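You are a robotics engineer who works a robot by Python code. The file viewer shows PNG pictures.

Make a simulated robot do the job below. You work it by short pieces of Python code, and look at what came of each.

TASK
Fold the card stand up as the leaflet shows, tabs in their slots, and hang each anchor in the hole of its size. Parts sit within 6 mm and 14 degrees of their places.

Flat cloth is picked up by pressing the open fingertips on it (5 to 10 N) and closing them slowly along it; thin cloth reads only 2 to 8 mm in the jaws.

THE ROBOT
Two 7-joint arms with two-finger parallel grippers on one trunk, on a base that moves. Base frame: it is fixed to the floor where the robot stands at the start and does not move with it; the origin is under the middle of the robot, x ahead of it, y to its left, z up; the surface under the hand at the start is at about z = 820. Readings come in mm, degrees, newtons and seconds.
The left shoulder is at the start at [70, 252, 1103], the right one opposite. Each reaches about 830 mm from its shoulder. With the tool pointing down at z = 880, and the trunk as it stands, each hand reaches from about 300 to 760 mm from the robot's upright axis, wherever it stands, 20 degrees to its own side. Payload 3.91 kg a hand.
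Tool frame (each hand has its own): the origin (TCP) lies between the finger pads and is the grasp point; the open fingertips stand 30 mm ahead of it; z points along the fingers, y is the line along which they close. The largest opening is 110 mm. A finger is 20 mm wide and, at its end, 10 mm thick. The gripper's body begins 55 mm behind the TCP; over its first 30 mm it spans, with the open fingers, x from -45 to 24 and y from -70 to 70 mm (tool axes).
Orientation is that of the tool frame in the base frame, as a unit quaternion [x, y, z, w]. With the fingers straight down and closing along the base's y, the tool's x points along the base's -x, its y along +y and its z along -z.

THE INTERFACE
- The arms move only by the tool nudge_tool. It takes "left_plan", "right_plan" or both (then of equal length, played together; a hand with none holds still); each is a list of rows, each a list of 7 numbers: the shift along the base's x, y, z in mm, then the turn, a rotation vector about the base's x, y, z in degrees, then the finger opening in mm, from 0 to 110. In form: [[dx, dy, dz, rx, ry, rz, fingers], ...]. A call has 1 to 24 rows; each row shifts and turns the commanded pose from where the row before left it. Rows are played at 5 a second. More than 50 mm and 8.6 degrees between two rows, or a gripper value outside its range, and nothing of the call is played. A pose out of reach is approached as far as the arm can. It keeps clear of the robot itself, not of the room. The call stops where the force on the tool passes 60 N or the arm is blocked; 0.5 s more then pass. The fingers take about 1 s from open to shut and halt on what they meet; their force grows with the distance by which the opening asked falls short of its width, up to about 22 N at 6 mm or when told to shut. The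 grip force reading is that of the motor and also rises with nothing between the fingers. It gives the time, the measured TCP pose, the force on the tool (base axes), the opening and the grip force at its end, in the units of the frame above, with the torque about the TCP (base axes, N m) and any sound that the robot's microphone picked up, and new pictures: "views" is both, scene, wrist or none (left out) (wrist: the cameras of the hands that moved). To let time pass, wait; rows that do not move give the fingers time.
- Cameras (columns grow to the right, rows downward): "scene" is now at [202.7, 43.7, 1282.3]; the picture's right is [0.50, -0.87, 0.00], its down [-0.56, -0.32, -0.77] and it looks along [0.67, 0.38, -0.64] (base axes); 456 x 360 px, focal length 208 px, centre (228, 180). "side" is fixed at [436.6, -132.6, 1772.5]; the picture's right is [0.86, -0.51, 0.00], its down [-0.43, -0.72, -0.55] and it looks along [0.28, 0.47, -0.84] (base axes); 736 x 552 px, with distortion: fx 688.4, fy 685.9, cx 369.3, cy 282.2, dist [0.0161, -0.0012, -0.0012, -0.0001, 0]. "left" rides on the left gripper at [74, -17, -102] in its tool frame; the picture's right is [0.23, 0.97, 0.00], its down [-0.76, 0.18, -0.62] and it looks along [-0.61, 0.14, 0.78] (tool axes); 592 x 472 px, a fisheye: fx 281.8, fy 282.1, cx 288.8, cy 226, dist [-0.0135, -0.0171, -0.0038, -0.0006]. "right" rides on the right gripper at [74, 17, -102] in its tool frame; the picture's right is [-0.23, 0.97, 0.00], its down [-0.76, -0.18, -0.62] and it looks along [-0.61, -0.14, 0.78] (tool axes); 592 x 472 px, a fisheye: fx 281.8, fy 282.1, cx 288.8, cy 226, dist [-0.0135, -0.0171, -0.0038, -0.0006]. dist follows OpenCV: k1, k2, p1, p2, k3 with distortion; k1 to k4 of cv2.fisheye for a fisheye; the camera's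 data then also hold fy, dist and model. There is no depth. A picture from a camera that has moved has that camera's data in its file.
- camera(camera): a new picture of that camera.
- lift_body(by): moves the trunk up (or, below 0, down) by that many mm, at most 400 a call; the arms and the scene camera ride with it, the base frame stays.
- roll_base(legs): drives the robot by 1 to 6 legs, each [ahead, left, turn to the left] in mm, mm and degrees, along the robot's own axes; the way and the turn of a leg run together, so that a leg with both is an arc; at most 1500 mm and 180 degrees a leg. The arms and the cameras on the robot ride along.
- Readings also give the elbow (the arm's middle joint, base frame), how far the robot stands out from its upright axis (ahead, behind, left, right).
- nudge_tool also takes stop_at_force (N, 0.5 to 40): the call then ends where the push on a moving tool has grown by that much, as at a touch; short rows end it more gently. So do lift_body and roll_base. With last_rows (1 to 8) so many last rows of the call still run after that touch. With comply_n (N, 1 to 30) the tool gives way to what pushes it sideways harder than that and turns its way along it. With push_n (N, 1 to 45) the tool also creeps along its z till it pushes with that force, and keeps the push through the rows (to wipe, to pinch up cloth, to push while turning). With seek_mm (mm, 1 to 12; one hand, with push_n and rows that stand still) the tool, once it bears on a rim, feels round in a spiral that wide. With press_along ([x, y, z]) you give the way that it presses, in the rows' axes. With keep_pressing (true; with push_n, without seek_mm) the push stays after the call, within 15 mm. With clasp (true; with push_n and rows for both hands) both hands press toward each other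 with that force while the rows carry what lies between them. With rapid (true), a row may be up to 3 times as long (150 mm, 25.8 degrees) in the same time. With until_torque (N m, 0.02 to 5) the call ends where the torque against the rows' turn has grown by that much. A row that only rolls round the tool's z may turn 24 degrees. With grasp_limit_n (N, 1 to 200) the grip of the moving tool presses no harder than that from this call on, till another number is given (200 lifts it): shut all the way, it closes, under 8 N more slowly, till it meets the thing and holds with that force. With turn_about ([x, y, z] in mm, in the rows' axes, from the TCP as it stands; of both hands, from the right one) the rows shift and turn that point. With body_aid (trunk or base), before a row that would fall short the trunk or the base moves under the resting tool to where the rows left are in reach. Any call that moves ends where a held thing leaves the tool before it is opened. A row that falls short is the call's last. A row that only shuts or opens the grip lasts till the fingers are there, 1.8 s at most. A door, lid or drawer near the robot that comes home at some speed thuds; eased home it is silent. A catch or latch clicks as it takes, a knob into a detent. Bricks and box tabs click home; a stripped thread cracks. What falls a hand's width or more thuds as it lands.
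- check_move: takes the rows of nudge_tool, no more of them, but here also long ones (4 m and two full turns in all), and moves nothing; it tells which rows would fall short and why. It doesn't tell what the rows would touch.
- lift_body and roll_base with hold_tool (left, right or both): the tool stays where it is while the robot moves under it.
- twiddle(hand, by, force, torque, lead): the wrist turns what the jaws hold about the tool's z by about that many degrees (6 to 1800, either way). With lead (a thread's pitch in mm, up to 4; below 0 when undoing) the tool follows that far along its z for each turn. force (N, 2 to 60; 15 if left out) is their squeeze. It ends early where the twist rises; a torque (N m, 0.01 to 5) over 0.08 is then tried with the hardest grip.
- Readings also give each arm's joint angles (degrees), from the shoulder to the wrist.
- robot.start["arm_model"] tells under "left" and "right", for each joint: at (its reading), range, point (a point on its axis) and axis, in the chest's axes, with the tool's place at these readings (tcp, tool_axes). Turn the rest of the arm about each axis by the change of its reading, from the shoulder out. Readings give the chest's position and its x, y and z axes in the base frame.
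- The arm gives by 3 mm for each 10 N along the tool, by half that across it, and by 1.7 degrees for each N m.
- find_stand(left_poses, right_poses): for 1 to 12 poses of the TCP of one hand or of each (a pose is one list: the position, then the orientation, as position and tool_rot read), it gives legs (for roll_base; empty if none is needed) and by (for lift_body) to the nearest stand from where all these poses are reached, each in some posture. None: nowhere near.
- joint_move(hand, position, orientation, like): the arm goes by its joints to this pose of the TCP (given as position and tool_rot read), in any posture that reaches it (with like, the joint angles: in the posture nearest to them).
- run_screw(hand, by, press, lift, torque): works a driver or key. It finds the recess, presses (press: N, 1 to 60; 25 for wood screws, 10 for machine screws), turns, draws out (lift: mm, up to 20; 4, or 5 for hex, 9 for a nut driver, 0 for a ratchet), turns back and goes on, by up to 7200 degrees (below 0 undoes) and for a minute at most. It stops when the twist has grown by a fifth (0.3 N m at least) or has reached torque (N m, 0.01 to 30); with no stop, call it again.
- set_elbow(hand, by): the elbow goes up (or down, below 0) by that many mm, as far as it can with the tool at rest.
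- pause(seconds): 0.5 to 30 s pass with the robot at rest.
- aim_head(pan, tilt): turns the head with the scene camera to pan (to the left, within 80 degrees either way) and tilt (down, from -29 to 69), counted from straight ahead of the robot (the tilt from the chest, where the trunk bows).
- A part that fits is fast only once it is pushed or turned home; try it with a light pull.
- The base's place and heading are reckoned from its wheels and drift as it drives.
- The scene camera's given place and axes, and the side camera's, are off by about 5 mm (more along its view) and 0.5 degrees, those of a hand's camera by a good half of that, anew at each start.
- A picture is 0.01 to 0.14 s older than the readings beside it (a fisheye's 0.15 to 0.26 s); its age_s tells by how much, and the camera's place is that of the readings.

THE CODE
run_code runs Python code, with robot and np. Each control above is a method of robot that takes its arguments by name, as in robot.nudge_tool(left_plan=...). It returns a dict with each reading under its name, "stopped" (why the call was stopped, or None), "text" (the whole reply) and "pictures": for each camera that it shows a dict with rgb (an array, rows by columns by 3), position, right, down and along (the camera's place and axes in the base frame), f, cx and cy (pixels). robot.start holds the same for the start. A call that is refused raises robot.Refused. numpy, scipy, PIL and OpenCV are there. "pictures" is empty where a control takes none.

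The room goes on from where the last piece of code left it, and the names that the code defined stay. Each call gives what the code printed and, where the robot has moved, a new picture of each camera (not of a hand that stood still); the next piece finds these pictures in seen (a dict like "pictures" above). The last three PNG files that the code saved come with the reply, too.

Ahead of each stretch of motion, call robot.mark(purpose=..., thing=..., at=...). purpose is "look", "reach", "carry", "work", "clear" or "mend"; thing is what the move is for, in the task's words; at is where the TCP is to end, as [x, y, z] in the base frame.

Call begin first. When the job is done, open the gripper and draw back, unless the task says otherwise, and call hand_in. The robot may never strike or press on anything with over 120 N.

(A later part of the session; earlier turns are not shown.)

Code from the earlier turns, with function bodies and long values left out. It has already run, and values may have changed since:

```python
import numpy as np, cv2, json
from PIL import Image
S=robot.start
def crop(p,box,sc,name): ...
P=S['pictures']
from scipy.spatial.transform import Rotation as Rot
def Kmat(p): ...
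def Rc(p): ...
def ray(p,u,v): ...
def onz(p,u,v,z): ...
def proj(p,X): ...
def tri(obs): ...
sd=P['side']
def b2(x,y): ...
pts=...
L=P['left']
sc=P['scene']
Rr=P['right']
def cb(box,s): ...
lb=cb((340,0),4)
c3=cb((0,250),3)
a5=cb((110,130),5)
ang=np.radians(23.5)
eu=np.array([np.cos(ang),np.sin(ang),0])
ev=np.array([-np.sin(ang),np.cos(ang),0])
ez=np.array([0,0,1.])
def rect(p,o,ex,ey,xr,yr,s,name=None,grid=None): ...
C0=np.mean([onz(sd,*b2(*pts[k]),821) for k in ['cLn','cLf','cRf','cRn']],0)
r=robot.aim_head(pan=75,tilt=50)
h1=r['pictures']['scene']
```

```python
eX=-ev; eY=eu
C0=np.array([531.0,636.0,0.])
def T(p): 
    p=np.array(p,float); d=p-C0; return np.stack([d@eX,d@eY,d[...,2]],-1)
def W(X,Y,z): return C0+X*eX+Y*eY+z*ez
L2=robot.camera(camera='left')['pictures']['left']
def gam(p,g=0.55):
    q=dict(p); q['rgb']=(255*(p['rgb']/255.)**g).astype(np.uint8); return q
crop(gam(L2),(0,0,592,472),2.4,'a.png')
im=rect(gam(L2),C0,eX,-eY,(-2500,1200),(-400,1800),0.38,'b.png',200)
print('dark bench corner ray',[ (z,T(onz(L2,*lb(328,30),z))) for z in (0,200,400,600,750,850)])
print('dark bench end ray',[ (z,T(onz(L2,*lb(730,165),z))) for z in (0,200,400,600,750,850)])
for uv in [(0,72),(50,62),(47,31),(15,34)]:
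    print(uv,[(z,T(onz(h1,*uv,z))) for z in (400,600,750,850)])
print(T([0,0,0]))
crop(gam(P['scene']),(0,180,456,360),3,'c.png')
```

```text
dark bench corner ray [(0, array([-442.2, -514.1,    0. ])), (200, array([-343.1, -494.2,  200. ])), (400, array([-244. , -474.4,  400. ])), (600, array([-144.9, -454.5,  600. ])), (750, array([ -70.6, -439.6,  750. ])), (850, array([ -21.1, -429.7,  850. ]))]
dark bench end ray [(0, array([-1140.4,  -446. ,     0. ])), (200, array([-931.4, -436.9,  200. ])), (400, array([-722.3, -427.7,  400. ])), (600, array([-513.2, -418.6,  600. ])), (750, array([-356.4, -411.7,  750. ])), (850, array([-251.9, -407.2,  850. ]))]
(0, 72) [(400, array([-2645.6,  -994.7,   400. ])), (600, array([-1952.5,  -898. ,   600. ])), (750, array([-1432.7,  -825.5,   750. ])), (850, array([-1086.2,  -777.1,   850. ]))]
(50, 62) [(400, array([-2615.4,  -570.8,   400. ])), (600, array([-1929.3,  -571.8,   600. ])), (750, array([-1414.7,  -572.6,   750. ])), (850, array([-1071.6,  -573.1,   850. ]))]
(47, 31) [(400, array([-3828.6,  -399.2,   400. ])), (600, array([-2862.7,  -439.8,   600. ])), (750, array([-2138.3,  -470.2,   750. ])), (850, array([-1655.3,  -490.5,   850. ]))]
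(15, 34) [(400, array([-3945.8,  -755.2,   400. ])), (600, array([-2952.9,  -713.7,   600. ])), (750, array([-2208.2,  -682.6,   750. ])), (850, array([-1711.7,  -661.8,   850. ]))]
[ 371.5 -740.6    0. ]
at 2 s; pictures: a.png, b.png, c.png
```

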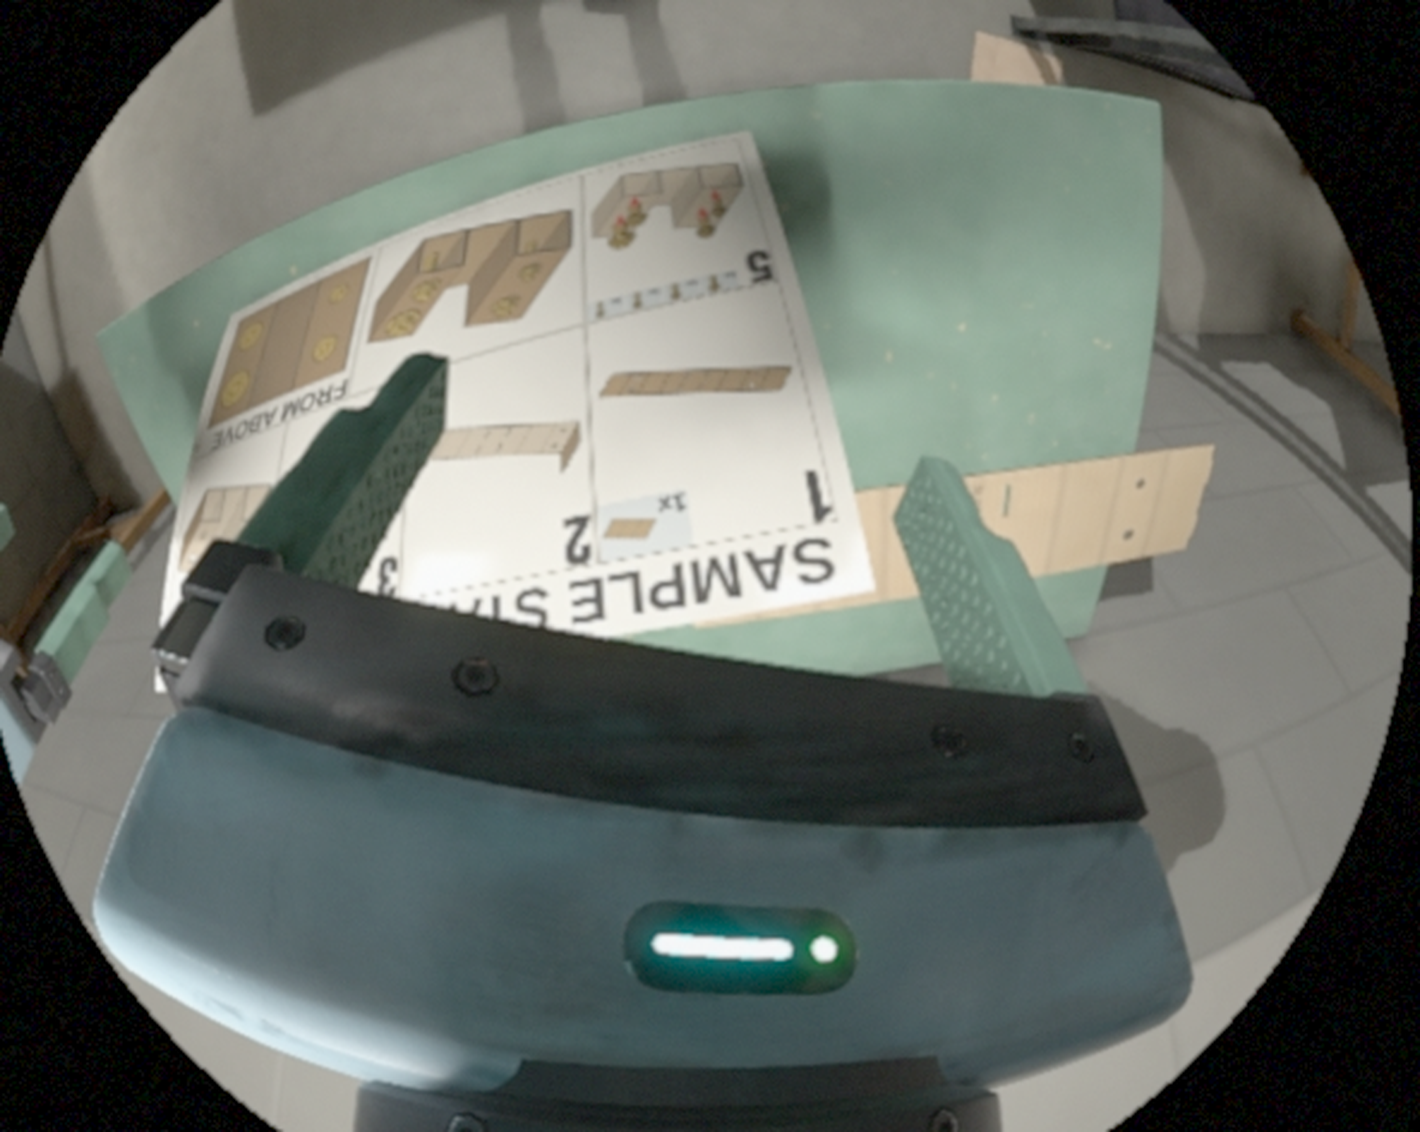

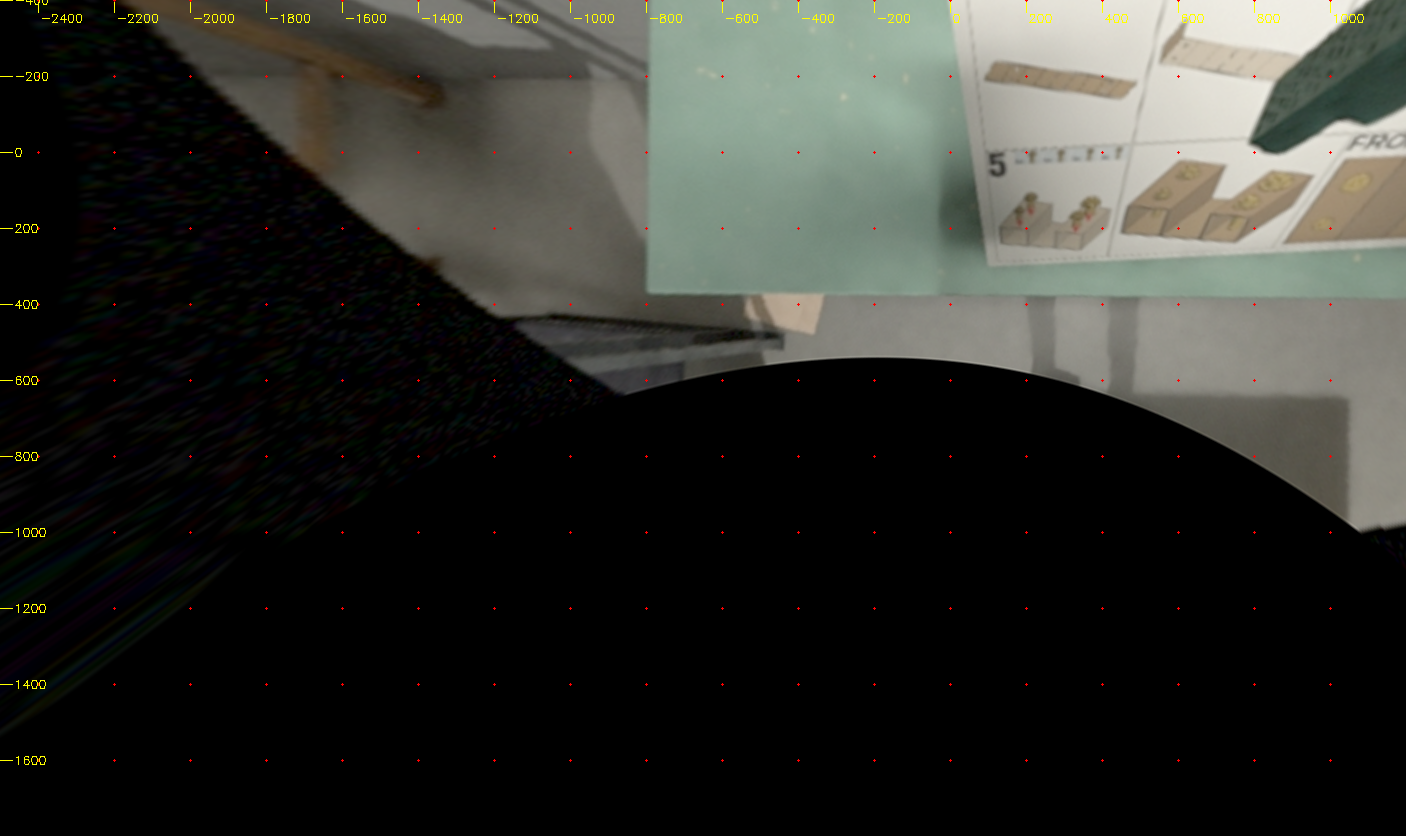

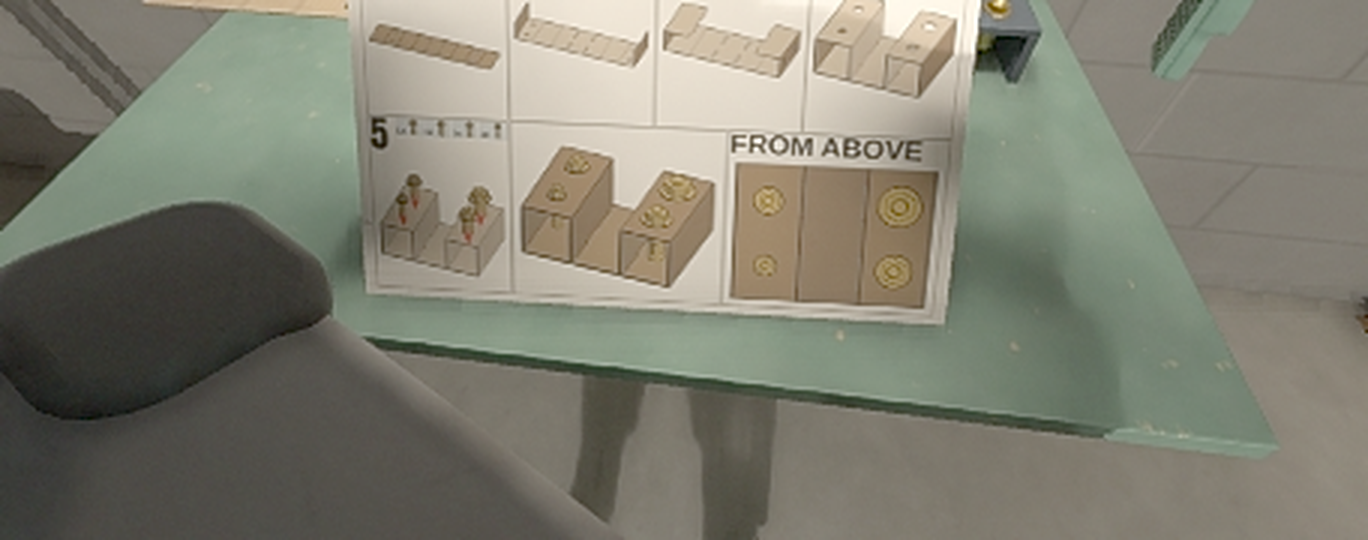

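```python
robot.mark(purpose="look",thing="gap between the robot and the table",at=S['left_position'])
r=robot.aim_head(pan=0,tilt=62)
h2=r['pictures']['scene']
print({a:b for a,b in h2.items() if a!='rgb'})
crop(gam(h2),(0,0,456,360),3,'a.png')
R2=robot.camera(camera='right')['pictures']['right']
crop(gam(R2),(0,0,592,472),2.4,'b.png')
```

```text
{'position': array([ 192.3,   -0.1, 1252.1]), 'right': array([-0., -1.,  0.]), 'down': array([-0.9,  0. , -0.5]), 'along': array([ 0.5, -0. , -0.9]), 'f': 207.8, 'cx': 228.0, 'cy': 180.0, 'age_s': 0.09}
at 3 s; pictures: scene, side, a.png, b.png
```

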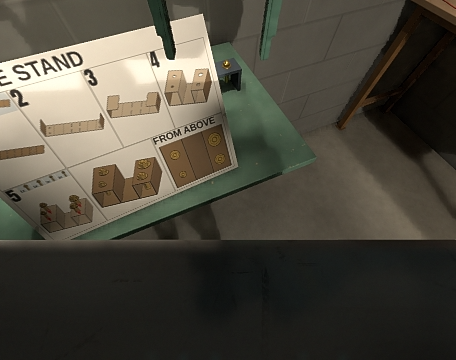

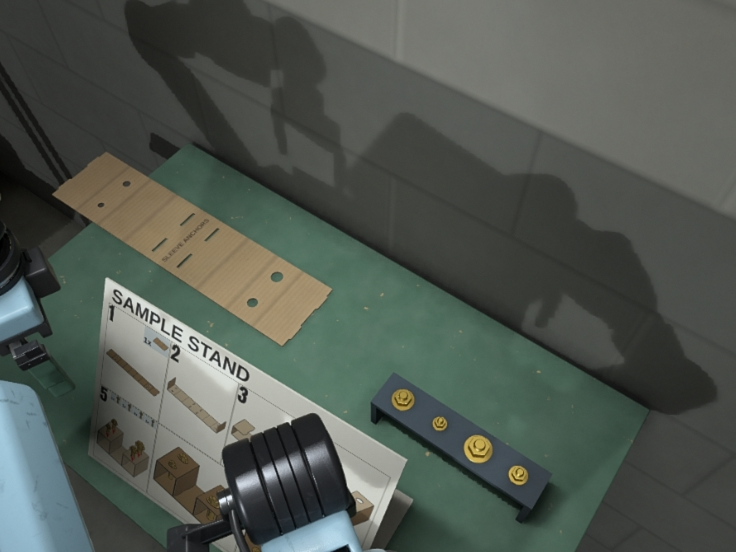

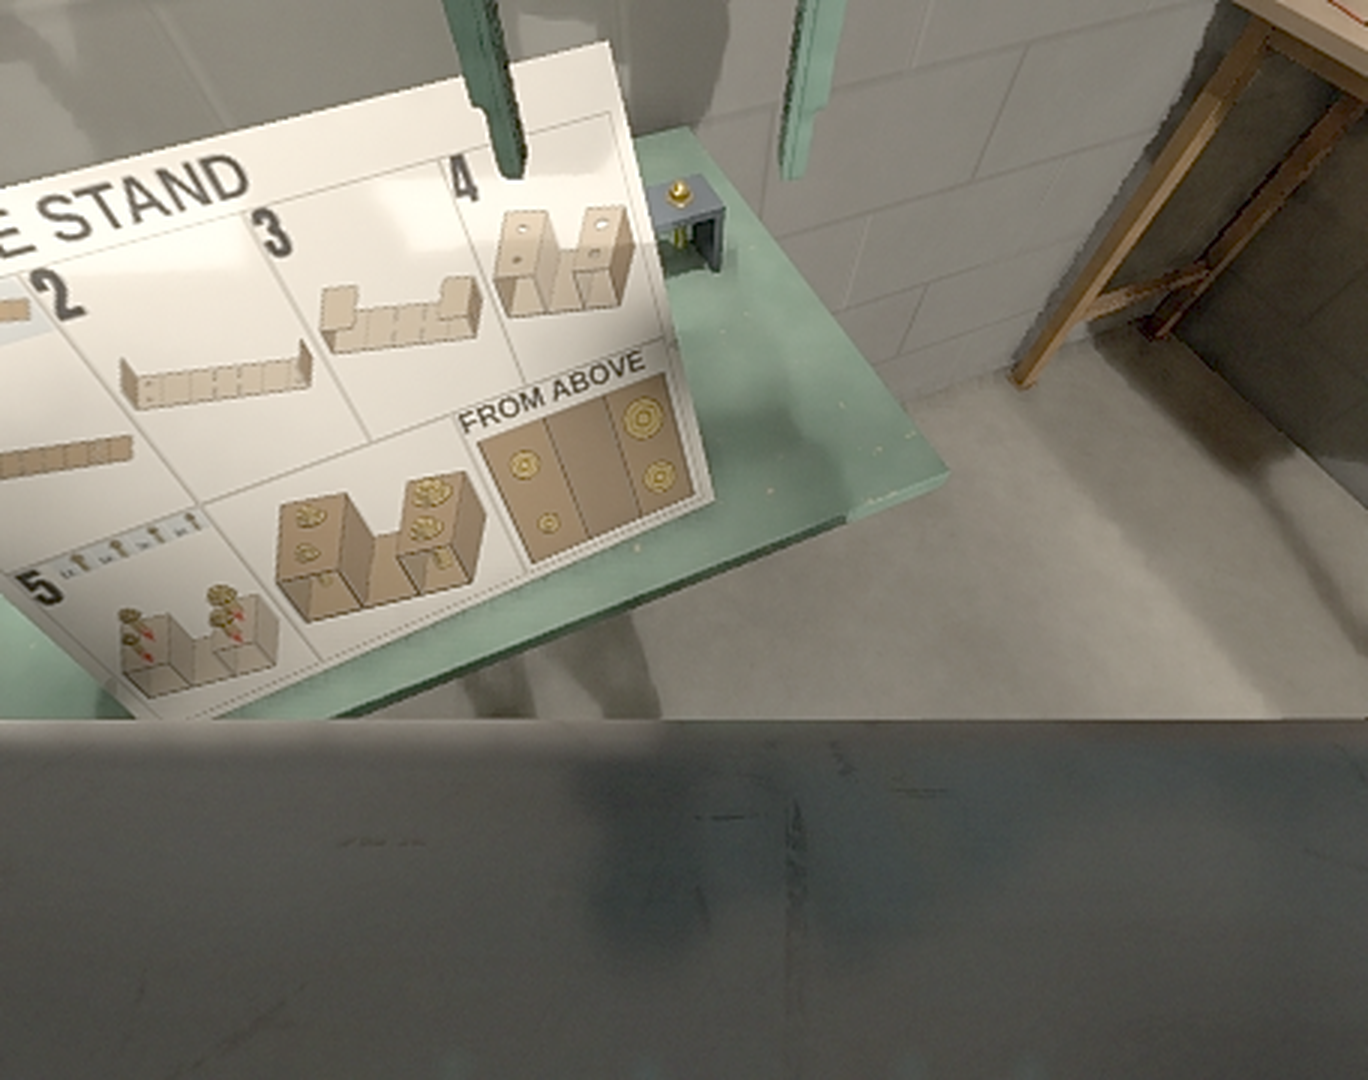

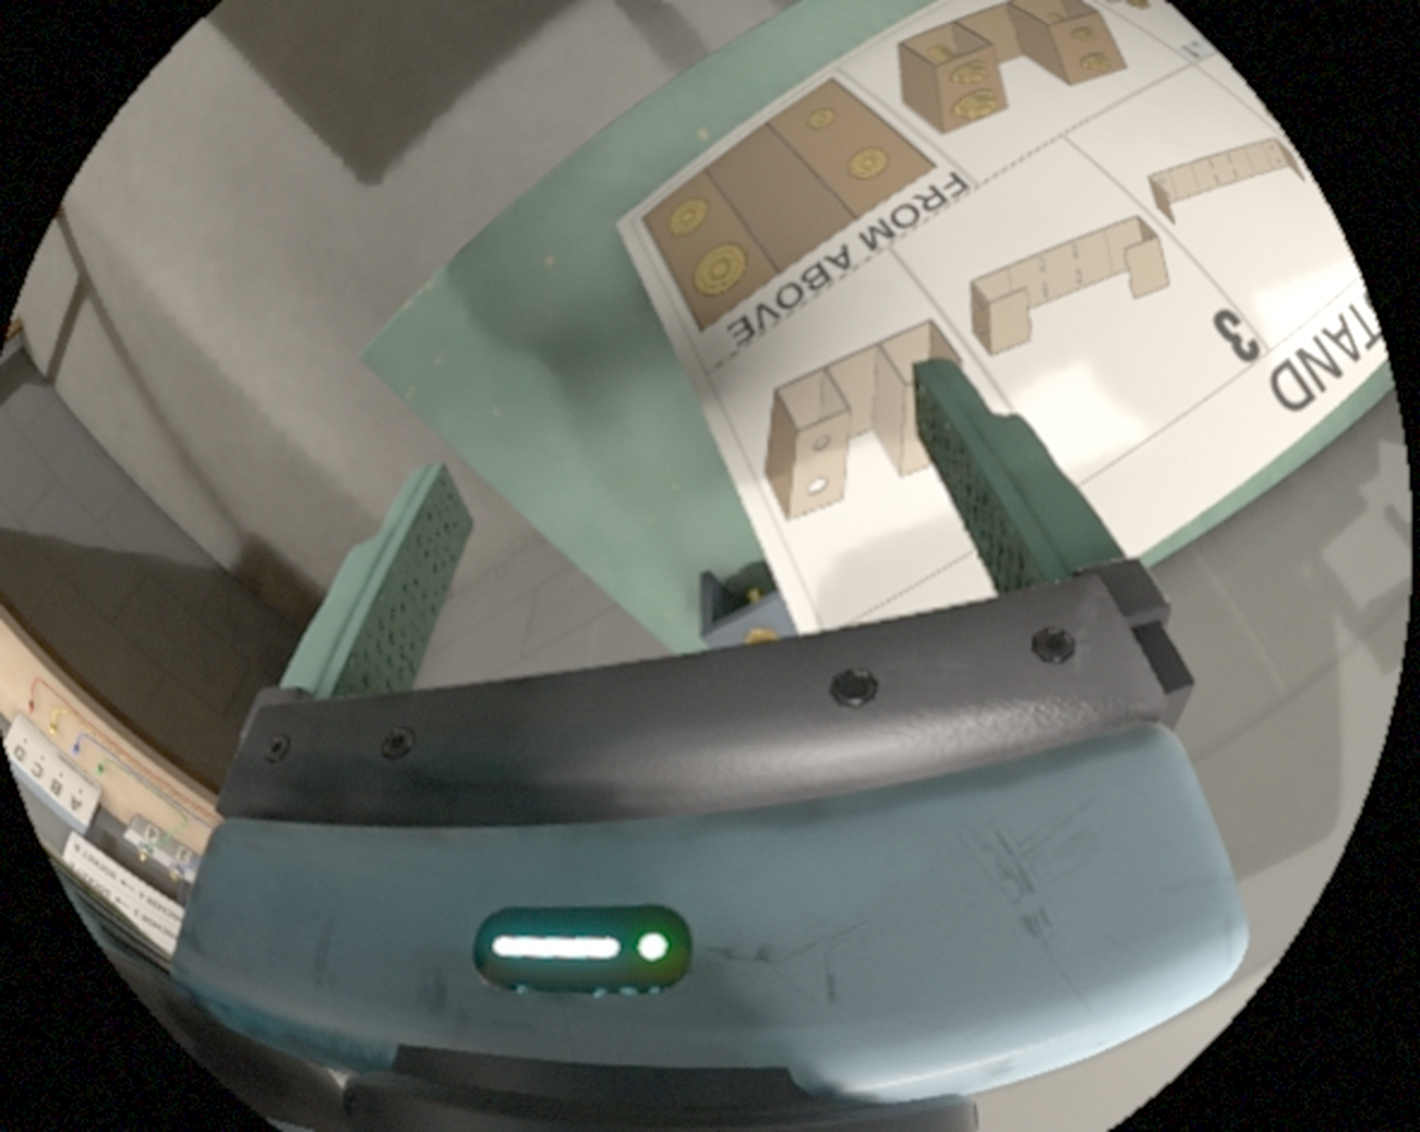

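```python
def Rtool(back=(0,0,1),cam=(0,-1,0)):
    # back: direction from tip to wrist, cam: side of the camera, both in table axes
    B=np.array([eX,eY,ez]).T
    z=-B@np.array(back,float); z/=np.linalg.norm(z)
    x=B@np.array(cam,float); x-=z*(x@z); x/=np.linalg.norm(x)
    return np.array([x,np.cross(z,x),z]).T
def pose(p,R): return list(map(float,p))+list(map(float,Rot.from_matrix(R).as_quat()))
Rd=Rtool()
for lp,rp in [([W(-240,0,856)],[W(240,0,856)]),([W(-240,150,856)],[W(240,150,856)]),([W(-240,300,856)],[W(240,300,856)]),(None,[W(660,-60,915),W(-57,31,925)])]:
    try:
        kw=dict(right_poses=[pose(p,Rd) for p in rp])
        if lp: kw['left_poses']=[pose(p,Rd) for p in lp]
        r=robot.find_stand(**kw); print(r['text'])
    except Exception as e: print('ERR',e)
a55=cb((350,350),5); h3=cb((0,0),3)
print('anchor4 top',tri([(sd,*a55(850,606)),(h2,*h3(681,186))]))
X,_=tri([(sd,*a55(907,795)),(h2,*h3(725,204))]); print('rack top NR',T(X),_)
X,_=tri([(sd,*a55(1010,621)),(h2,*h3(697,173))]); print('rack top FR',T(X),_)
X,_=tri([(sd,*a55(860,868)),(h2,*h3(719,270))]); print('rack foot NR',T(X),_)
print('leaflet foot',T(onz(sd,*a55(317,747),826)))
print(T([400,417.6,1087]),T([589,47,1086]),T([268.6,350,833]),T([453.5,-22,835]))
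```

```text
legs: [[225.0, 225.0, 0.0], [0.0, 0.0, 15.0]]
by: 0.0
legs: [[225.0, 900.0, 0.0]]
by: 0.0
legs: [[225.0, 900.0, 0.0], [0.0, 0.0, 15.0]]
by: 0.0
legs: [[75.0, 300.0, 0.0], [0.0, 0.0, 60.0]]
by: 0.0
anchor4 top (array([744.7,   6.4, 903.2]), [3.3340327353194175, 3.334032735319407])
rack top NR [695.6 -84.7 894.6] [1.297518787415986, 1.2975187874159881]
rack top FR [694.9 -27.6 890.8] [0.253775280952085, 0.2537752809520694]
rack foot NR [695.7 -82.9 822.2] [0.07060644196625519, 0.07060644196620487]
leaflet foot [ 560.3 -142.   826. ]
[ 148.  -207.2 1087. ] [ 563.3 -181.7 1086. ] [ 157.6 -354.7  833. ] [ 572.5 -333.4  835. ]
at 3 s; pictures: scene, side
```

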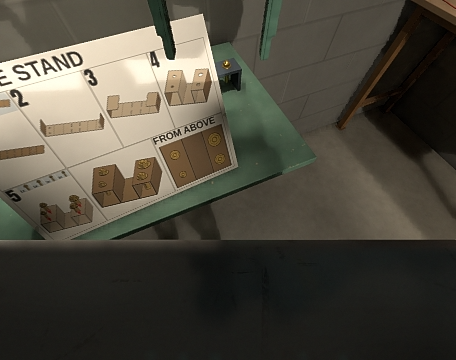

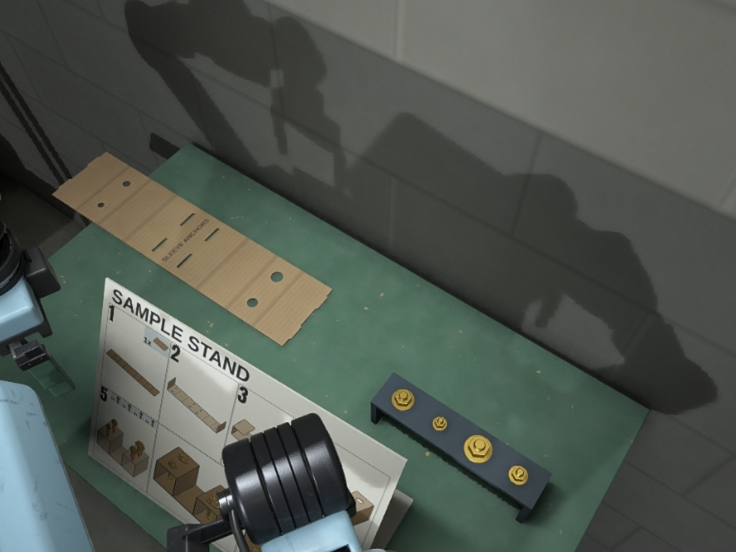

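```python
from scipy.optimize import least_squares
AM=S['arm_model']
def chestT(r):
    A=np.array(r['chest axes'],float)   # rows = axes
    return np.array(r['chest position'],float),A.T
def fk(hand,q,ch):
    m=AM[hand]; R=np.eye(3); t=np.zeros(3); ptsj=[]
    for i in range(7):
        p=np.array(m['point'][i]); a=np.array(m['axis'][i]); a=a/np.linalg.norm(a)
        ptsj.append(R@p+t)
        Ri=Rot.from_rotvec(a*np.radians(q[i]-m['at'][i])).as_matrix()
        t=R@(p-Ri@p)+t; R=R@Ri
    tcp=R@np.array(m['tcp'])+t; Rt=R@np.array(m['tool_axes']).T
    o,A=ch
    return o+A@tcp,A@Rt,np.array([o+A@p for p in ptsj])
ch0=chestT(S)
for h in ('left','right'):
    p,R,J=fk(h,S[h+'_joint angles'],ch0); print(p,Rot.from_matrix(R).as_quat().round(3),J[3],S[h+'_elbow'])
def ik(hand,p,R,ch,q0,w=0.02,elz=None):
    rg=np.array(AM[hand]['range'])
    def f(q):
        pp,RR,J=fk(hand,q,ch)
        e=[*(pp-p),*(3*np.degrees(Rot.from_matrix(RR@R.T).as_rotvec())),*(w*(q-q0))]
        if elz is not None: e.append(0.2*(J[3][2]-elz))
        return e
    s=least_squares(f,np.clip(q0,rg[:,0]+1,rg[:,1]-1),bounds=(rg[:,0],rg[:,1]))
    pp,RR,J=fk(hand,s.x,ch)
    return s.x,np.linalg.norm(s.fun[:6]),J
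r=robot.check_move(right_plan=[[100,-250,-100,0,0,0,110]])
print(r)
for z in (1500,1600):
  for Y in (-100,0,100):
    r=robot.find_stand(right_poses=[pose(W(600,Y+150,z),Rtool((0,-1,0),(0,0,-1)))],left_poses=[pose(W(100,Y+150,z),Rtool((0,-1,0),(0,0,-1)))])
    print(z,Y,r['text'].replace('\n',' '), T([*r['legs'][0][:2],0]) if r.get('legs') else None)
```

```text
[ 324.1  326.9 1168.9] [-0.  1.  0.  0.] [  87.9  517.9 1304.8] [87.8, 518.3, 1302.1]
[ 463.    15.9 1122.2] [ 0.  1. -0. -0.] [ 394.1 -258.3 1188.6] [392.8, -256.5, 1187.6]
{'stopped': None, 'text': 'every row is in reach', 'every row is in reach': '', 'pictures': {}}
1500 -100 legs: [[225.0, 150.0, 0.0]] by: 100.0 [ 323.7 -474.4    0. ]
1500 0 legs: [[300.0, 75.0, 0.0], [0.0, 0.0, 15.0]] by: 100.0 [ 422.4 -435.5    0. ]
1500 100 legs: [[300.0, 150.0, 0.0], [0.0, 0.0, 15.0]] by: 100.0 [ 353.6 -405.6    0. ]
1600 -100 legs: [[225.0, 150.0, 0.0], [0.0, 0.0, 15.0]] by: 100.0 [ 323.7 -474.4    0. ]
1600 0 legs: [[300.0, 150.0, 0.0], [0.0, 0.0, 15.0]] by: 100.0 [ 353.6 -405.6    0. ]
1600 100 legs: [[300.0, 150.0, 0.0], [0.0, 0.0, 15.0]] by: 100.0 [ 353.6 -405.6    0. ]
at 3 s; pictures: scene, side
```

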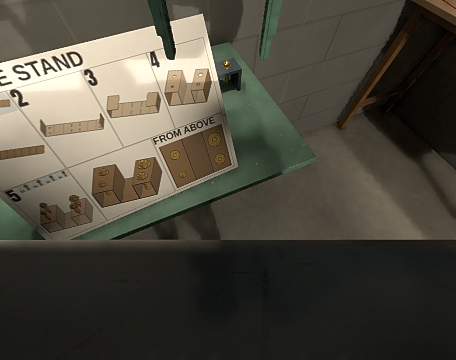

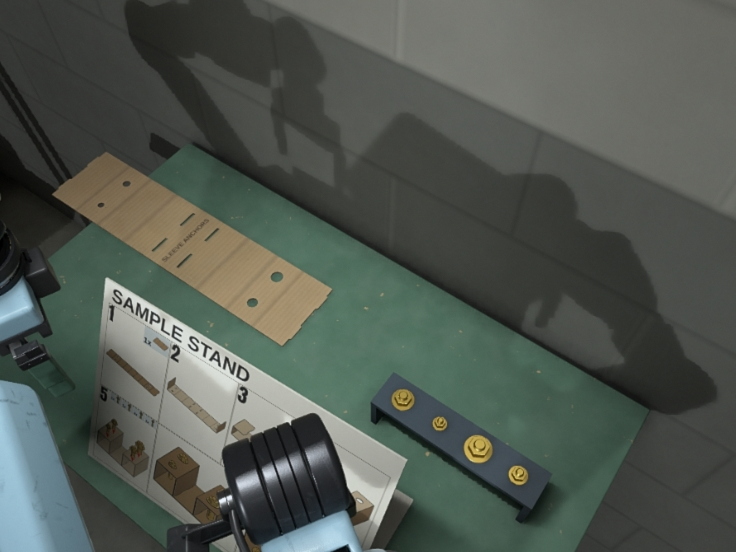

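```python
def chest_at(X,Y,head,lift=0,bow=29.5,cx=53.5):
    Rz=Rot.from_euler('z',head,degrees=True).as_matrix(); Ry=Rot.from_euler('y',bow,degrees=True).as_matrix()
    return W(X,Y,0)+Rz@np.array([cx,0,1113.8+lift]),Rz@Ry
LT0=W(148,-207,1087); LT1=W(563,-182,1087); LB0=W(157,-355,826); LB1=W(572,-333,826)
LP=np.array([(LT0*(1-a)+LT1*a)*(1-b)+(LB0*(1-a)+LB1*a)*b for a in np.linspace(0,1,42) for b in np.linspace(0,1,16)])
def leafclear(J,tcp):
    segs=[(J[1],J[3]),(J[3],J[5]),(J[5],tcp)]
    return [int(min(np.linalg.norm(LP-(a+(b-a)*t),axis=1).min() for t in np.linspace(0,1,16))) for a,b in segs]
qL=np.array(S['left_joint angles']); qR=np.array(S['right_joint angles'])
for lift in (0,100):
  ch=chest_at(20,-540,23.5,lift)
  print('lift',lift)
  for hand,q0,cases in (('right',qR,[((240,0,856),(0,0,1)),((57,0,860),(0,0,1)),((-100,0,850),(.64,0,.77)),((470,-56,925),(0,0,1)),((660,-56,925),(0,0,1)),((-57,31,925),(0,0,1))]),
                        ('left',qL,[((-240,0,850),(0,0,1)),((-57,0,860),(0,0,1)),((145,0,850),(-.64,0,.77))])):
    for p,b in cases:
      for elz in (1200+lift*.5,1260+lift*.5):
        q,e,J=ik(hand,W(*p),Rtool(b),ch,q0,elz=elz)
        print(hand,p,q.round(0),'err',round(e,1),'elbow',T(J[3]).round(0),leafclear(J,W(*p)))
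```

```text
lift 0
right (240, 0, 856) [ 142.   32. -134.   96.  -71.   58. -129.] err 0.0 elbow [ 429. -190. 1200.] [106, 89, 205]
right (240, 0, 856) [ 150.   24. -147.   96.  -59.   49. -134.] err 0.7 elbow [ 394. -188. 1237.] [133, 111, 204]
right (57, 0, 860) [ 139.    6. -129.   83.  -62.   58. -118.] err 0.0 elbow [ 282. -149. 1200.] [93, 116, 229]
right (57, 0, 860) [ 149.   -5. -147.   83.  -37.   46. -131.] err 0.7 elbow [ 227. -170. 1245.] [129, 131, 228]
right (-100, 0, 850) [ 138.   -7. -142.   76.   10.   24. -172.] err 0.9 elbow [ 212. -151. 1187.] [84, 104, 258]
right (-100, 0, 850) [ 140.   -8. -143.   76.   12.   24. -172.] err 4.5 elbow [ 207. -154. 1194.] [89, 106, 256]
right (470, -56, 925) [ 164.   64. -147.  100.  -74.   73. -156.] err 0.0 elbow [ 564. -338. 1199.] [191, 63, 131]
right (470, -56, 925) [ 164.   63. -147.  100.  -74.   73. -156.] err 2.1 elbow [ 562. -335. 1201.] [190, 65, 133]
right (660, -56, 925) [ 160.   74. -142.   79.  -84.   78. -172.] err 35.6 elbow [ 587. -371. 1158.] [200, 63, 131]
right (660, -56, 925) [ 163.   72. -147.   79.  -82.   77. -172.] err 36.1 elbow [ 584. -368. 1166.] [201, 64, 132]
right (-57, 31, 925) [ 141.  -15. -131.   54.  -43.   70. -128.] err 0.1 elbow [ 164. -167. 1199.] [95, 118, 314]
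right (-57, 31, 925) [ 147.  -21. -147.   55.  -22.   64. -136.] err 2.7 elbow [ 137. -188. 1225.] [119, 136, 310]
left (-240, 0, 850) [-36. 144.  42.  96. 110. -57.  46.] err 0.0 elbow [-409. -203. 1200.] [450, 442, 442]
left (-240, 0, 850) [-33. 147.  36.  97. 114. -52.  44.] err 2.5 elbow [-398. -202. 1217.] [450, 442, 442]
left (-57, 0, 860) [-62. 147.  83. 101.  86. -71.  68.] err 46.2 elbow [-388. -174. 1093.] [450, 320, 319]
left (-57, 0, 860) [-60. 147.  80. 101.  88. -69.  68.] err 47.4 elbow [-388. -174. 1103.] [450, 320, 320]
left (145, 0, 850) [-66. 147.  77. 106.  90. -22.  71.] err 125.1 elbow [-389. -176. 1069.] [449, 307, 266]
left (145, 0, 850) [-66. 147.  77. 106.  90. -22.  71.] err 125.1 elbow [-389. -176. 1069.] [449, 307, 266]
lift 100
right (240, 0, 856) [ 132.   26. -140.   90.  -74.   47. -128.] err 0.0 elbow [ 403. -165. 1250.] [156, 125, 205]
right (240, 0, 856) [ 136.   22. -147.   90.  -67.   42. -130.] err 1.4 elbow [ 383. -161. 1269.] [171, 135, 204]
right (57, 0, 860) [ 131.   -1. -140.   77.  -60.   47. -120.] err 0.0 elbow [ 247. -139. 1249.] [152, 147, 229]
right (57, 0, 860) [ 135.   -5. -147.   78.  -50.   41. -124.] err 2.0 elbow [ 226. -144. 1268.] [166, 151, 226]
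right (-100, 0, 850) [ 123.   -8. -141.   66.    1.   21. -172.] err 3.7 elbow [ 207. -141. 1202.] [115, 118, 256]
right (-100, 0, 850) [ 125.   -9. -143.   67.    3.   20. -172.] err 7.6 elbow [ 202. -142. 1209.] [121, 121, 254]
right (470, -56, 925) [ 144.   65. -139.   98.  -83.   63. -154.] err 0.0 elbow [ 566. -317. 1250.] [211, 84, 131]
right (470, -56, 925) [ 150.   62. -147.   98.  -79.   59. -154.] err 1.0 elbow [ 558. -308. 1268.] [220, 91, 132]
right (660, -56, 925) [ 139.   73. -134.   76.  -86.   66. -172.] err 33.2 elbow [ 585. -354. 1224.] [220, 81, 131]
right (660, -56, 925) [ 148.   71. -147.   77.  -82.   61. -172.] err 34.0 elbow [ 581. -347. 1242.] [226, 85, 130]
right (-57, 31, 925) [ 132.  -20. -143.   50.  -37.   60. -131.] err 0.1 elbow [ 141. -165. 1249.] [153, 162, 313]
right (-57, 31, 925) [ 135.  -21. -147.   53.  -32.   57. -132.] err 3.8 elbow [ 137. -169. 1260.] [163, 171, 309]
left (-240, 0, 850) [-49. 147.  42.  90. 102. -49.  48.] err 0.8 elbow [-396. -180. 1238.] [475, 442, 442]
left (-240, 0, 850) [-48. 147.  40.  91. 103. -47.  48.] err 4.3 elbow [-397. -181. 1243.] [475, 443, 443]
left (-57, 0, 860) [-66. 147.  72.  99.  80. -57.  69.] err 60.5 elbow [-389. -177. 1167.] [471, 328, 325]
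left (-57, 0, 860) [-66. 147.  73.  99.  80. -57.  69.] err 60.5 elbow [-389. -177. 1167.] [471, 328, 325]
left (145, 0, 850) [-66. 147.  67. 105.  86. -15.  72.] err 157.5 elbow [-390. -177. 1164.] [472, 309, 259]
left (145, 0, 850) [-66. 147.  67. 105.  86. -15.  72.] err 157.5 elbow [-390. -177. 1164.] [472, 309, 259]
at 3 s; pictures: none, as the robot has not moved
```

```python
ims=[robot.camera(camera='left')['pictures']['left']['rgb'].astype(float) for _ in range(6)]
La=dict(L2); La['rgb']=np.mean(ims,0).astype(np.uint8)
crop(gam(La,0.45),(390,0,592,130),6,'a.png')
crop(gam(h1,0.5),(0,0,230,140),6,'b.png')
print(proj(L2,[W(-442,-514,z) for z in (0,200,400,600,800)]))
crop(gam(sd,0.45),(0,0,200,552),2,'c.png')
```

```text
[[421.6   7.1]
 [442.1   5.6]
 [468.7   5.3]
 [503.2   8. ]
 [545.9  18.7]]
at 3 s; pictures: a.png, b.png, c.png
```

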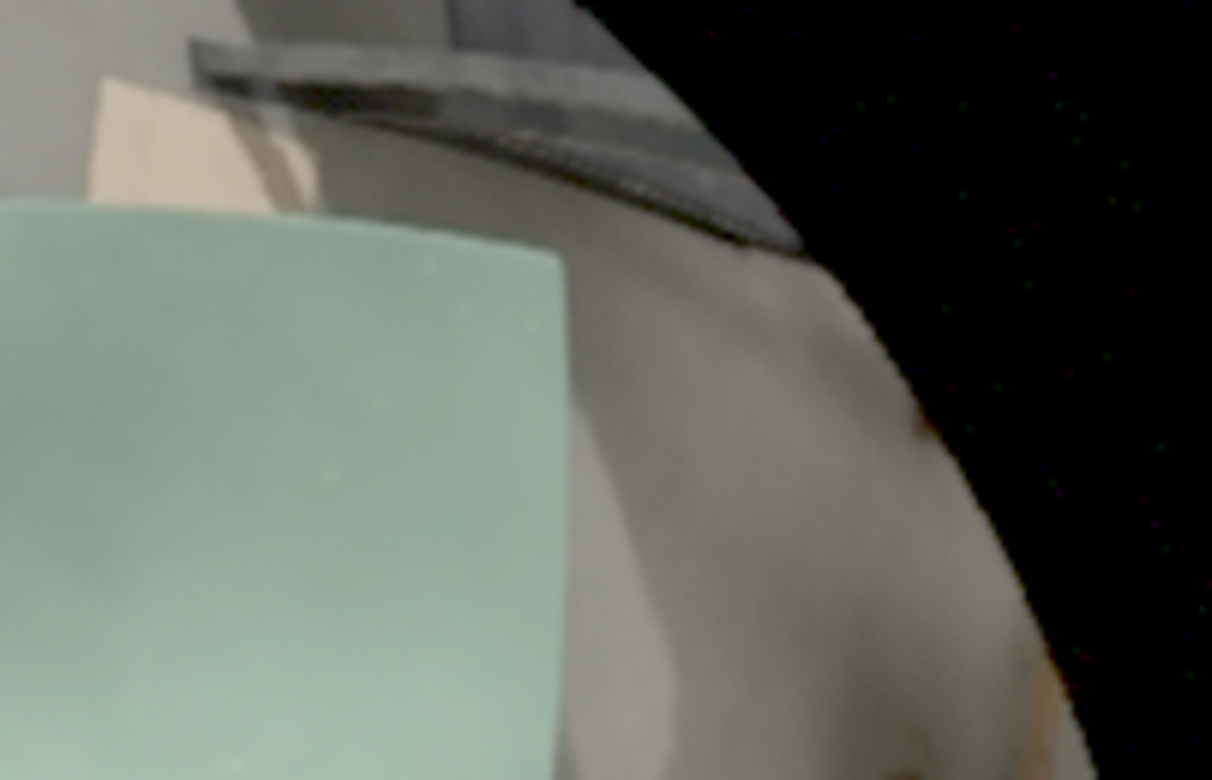

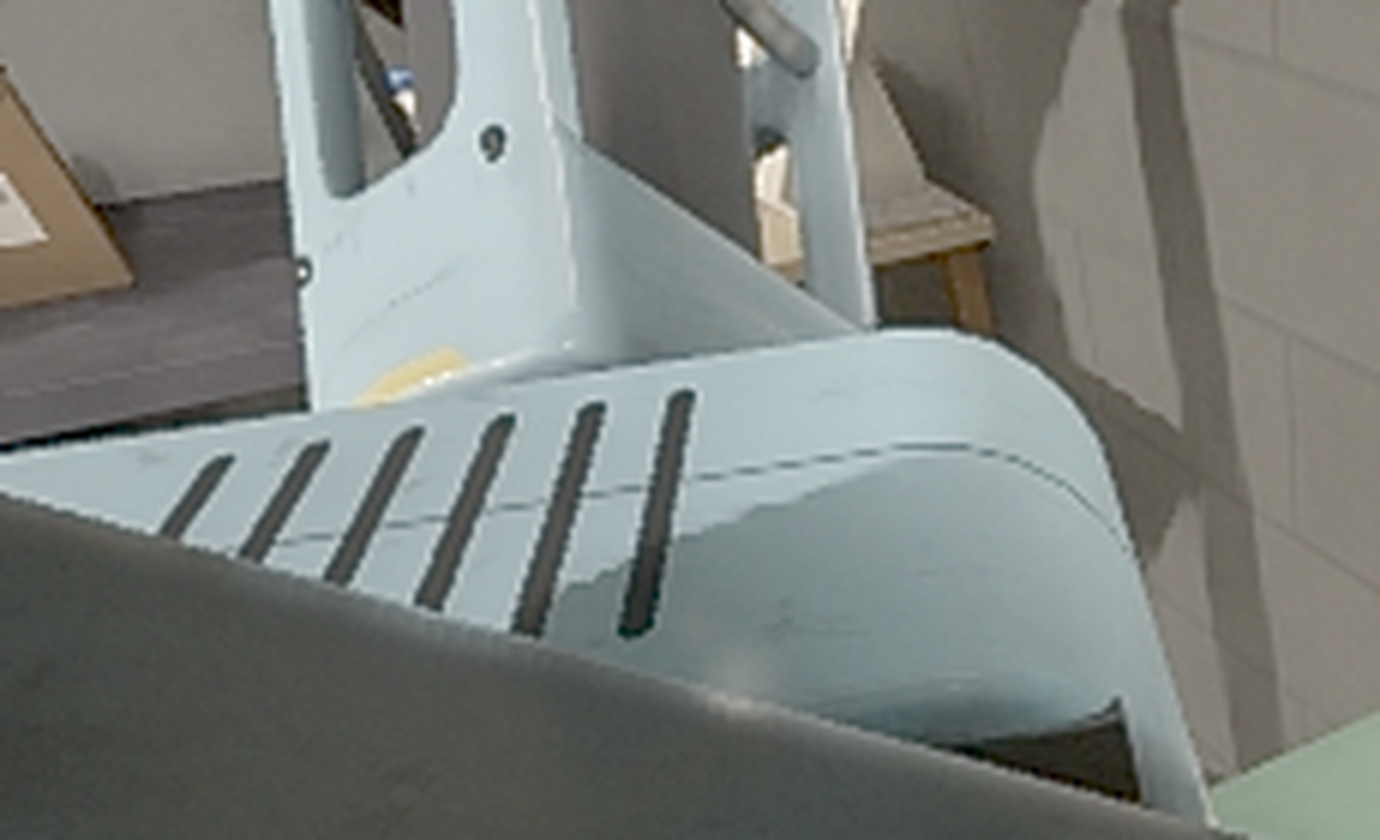

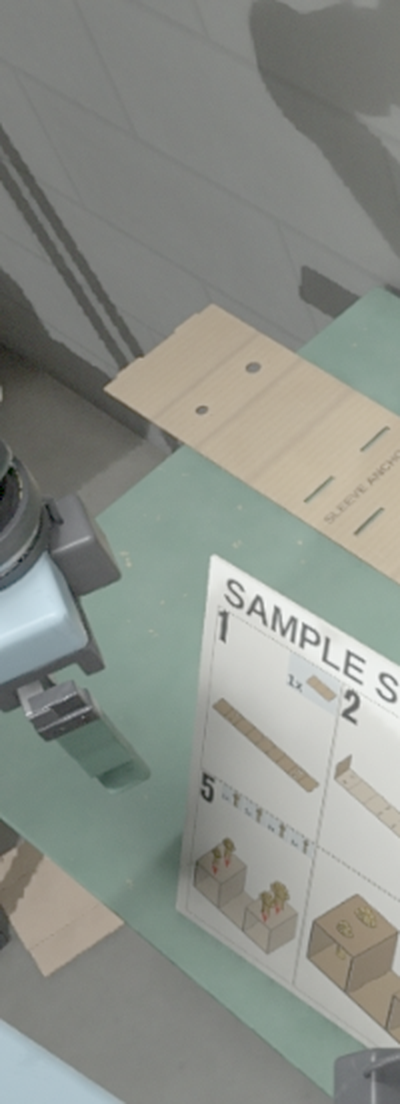

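```python
robot.mark(purpose="reach",thing="card stand",at=list(map(float,W(150,0,900))))
r=robot.lift_body(by=110)
print(r['text']); last=r
```

```text
clock: 5.3
left_position: [324.9, 327.7, 1276.6]
left_tool_rot: [-0.001, 1.0, 0.0, -0.001]
left_contact_force: [0.1, -1.4, -0.3]
left_moment: [0.0, 0.04, 0.01]
left_grip_width: 110.2
left_grasp_force: 0.2
left_joint angles: [14.0, 130.7, 26.7, 116.6, 136.3, -89.4, 37.0]
left_elbow: [65.8, 495.4, 1448.3]
right_position: [463.3, 16.6, 1230.4]
right_tool_rot: [0.0, 1.0, 0.0, -0.001]
right_contact_force: [0.4, 0.3, 0.6]
right_moment: [-0.01, 0.04, 0.05]
right_grip_width: 110.2
right_grasp_force: 0.1
right_joint angles: [118.6, 4.4, -72.1, 74.9, -81.9, 111.2, -106.0]
right_elbow: [358.1, -247.2, 1307.7]
trunk travel left (down, up): [-478.0, 36.0]
robot x, y, heading: [-0.9, 0.2, -0.2]
stands out: [510.0, 280.0, 577.0, 321.0]
chest position: [14.5, 0.5, 1228.1]
chest axes: [[0.962, -0.0001, -0.2732], [0.0001, 1.0, -0.0001], [0.2732, 0.0001, 0.962]]
head pan, tilt: [0.0, 62.0]
at 5 s; pictures: scene, right, left, side
```

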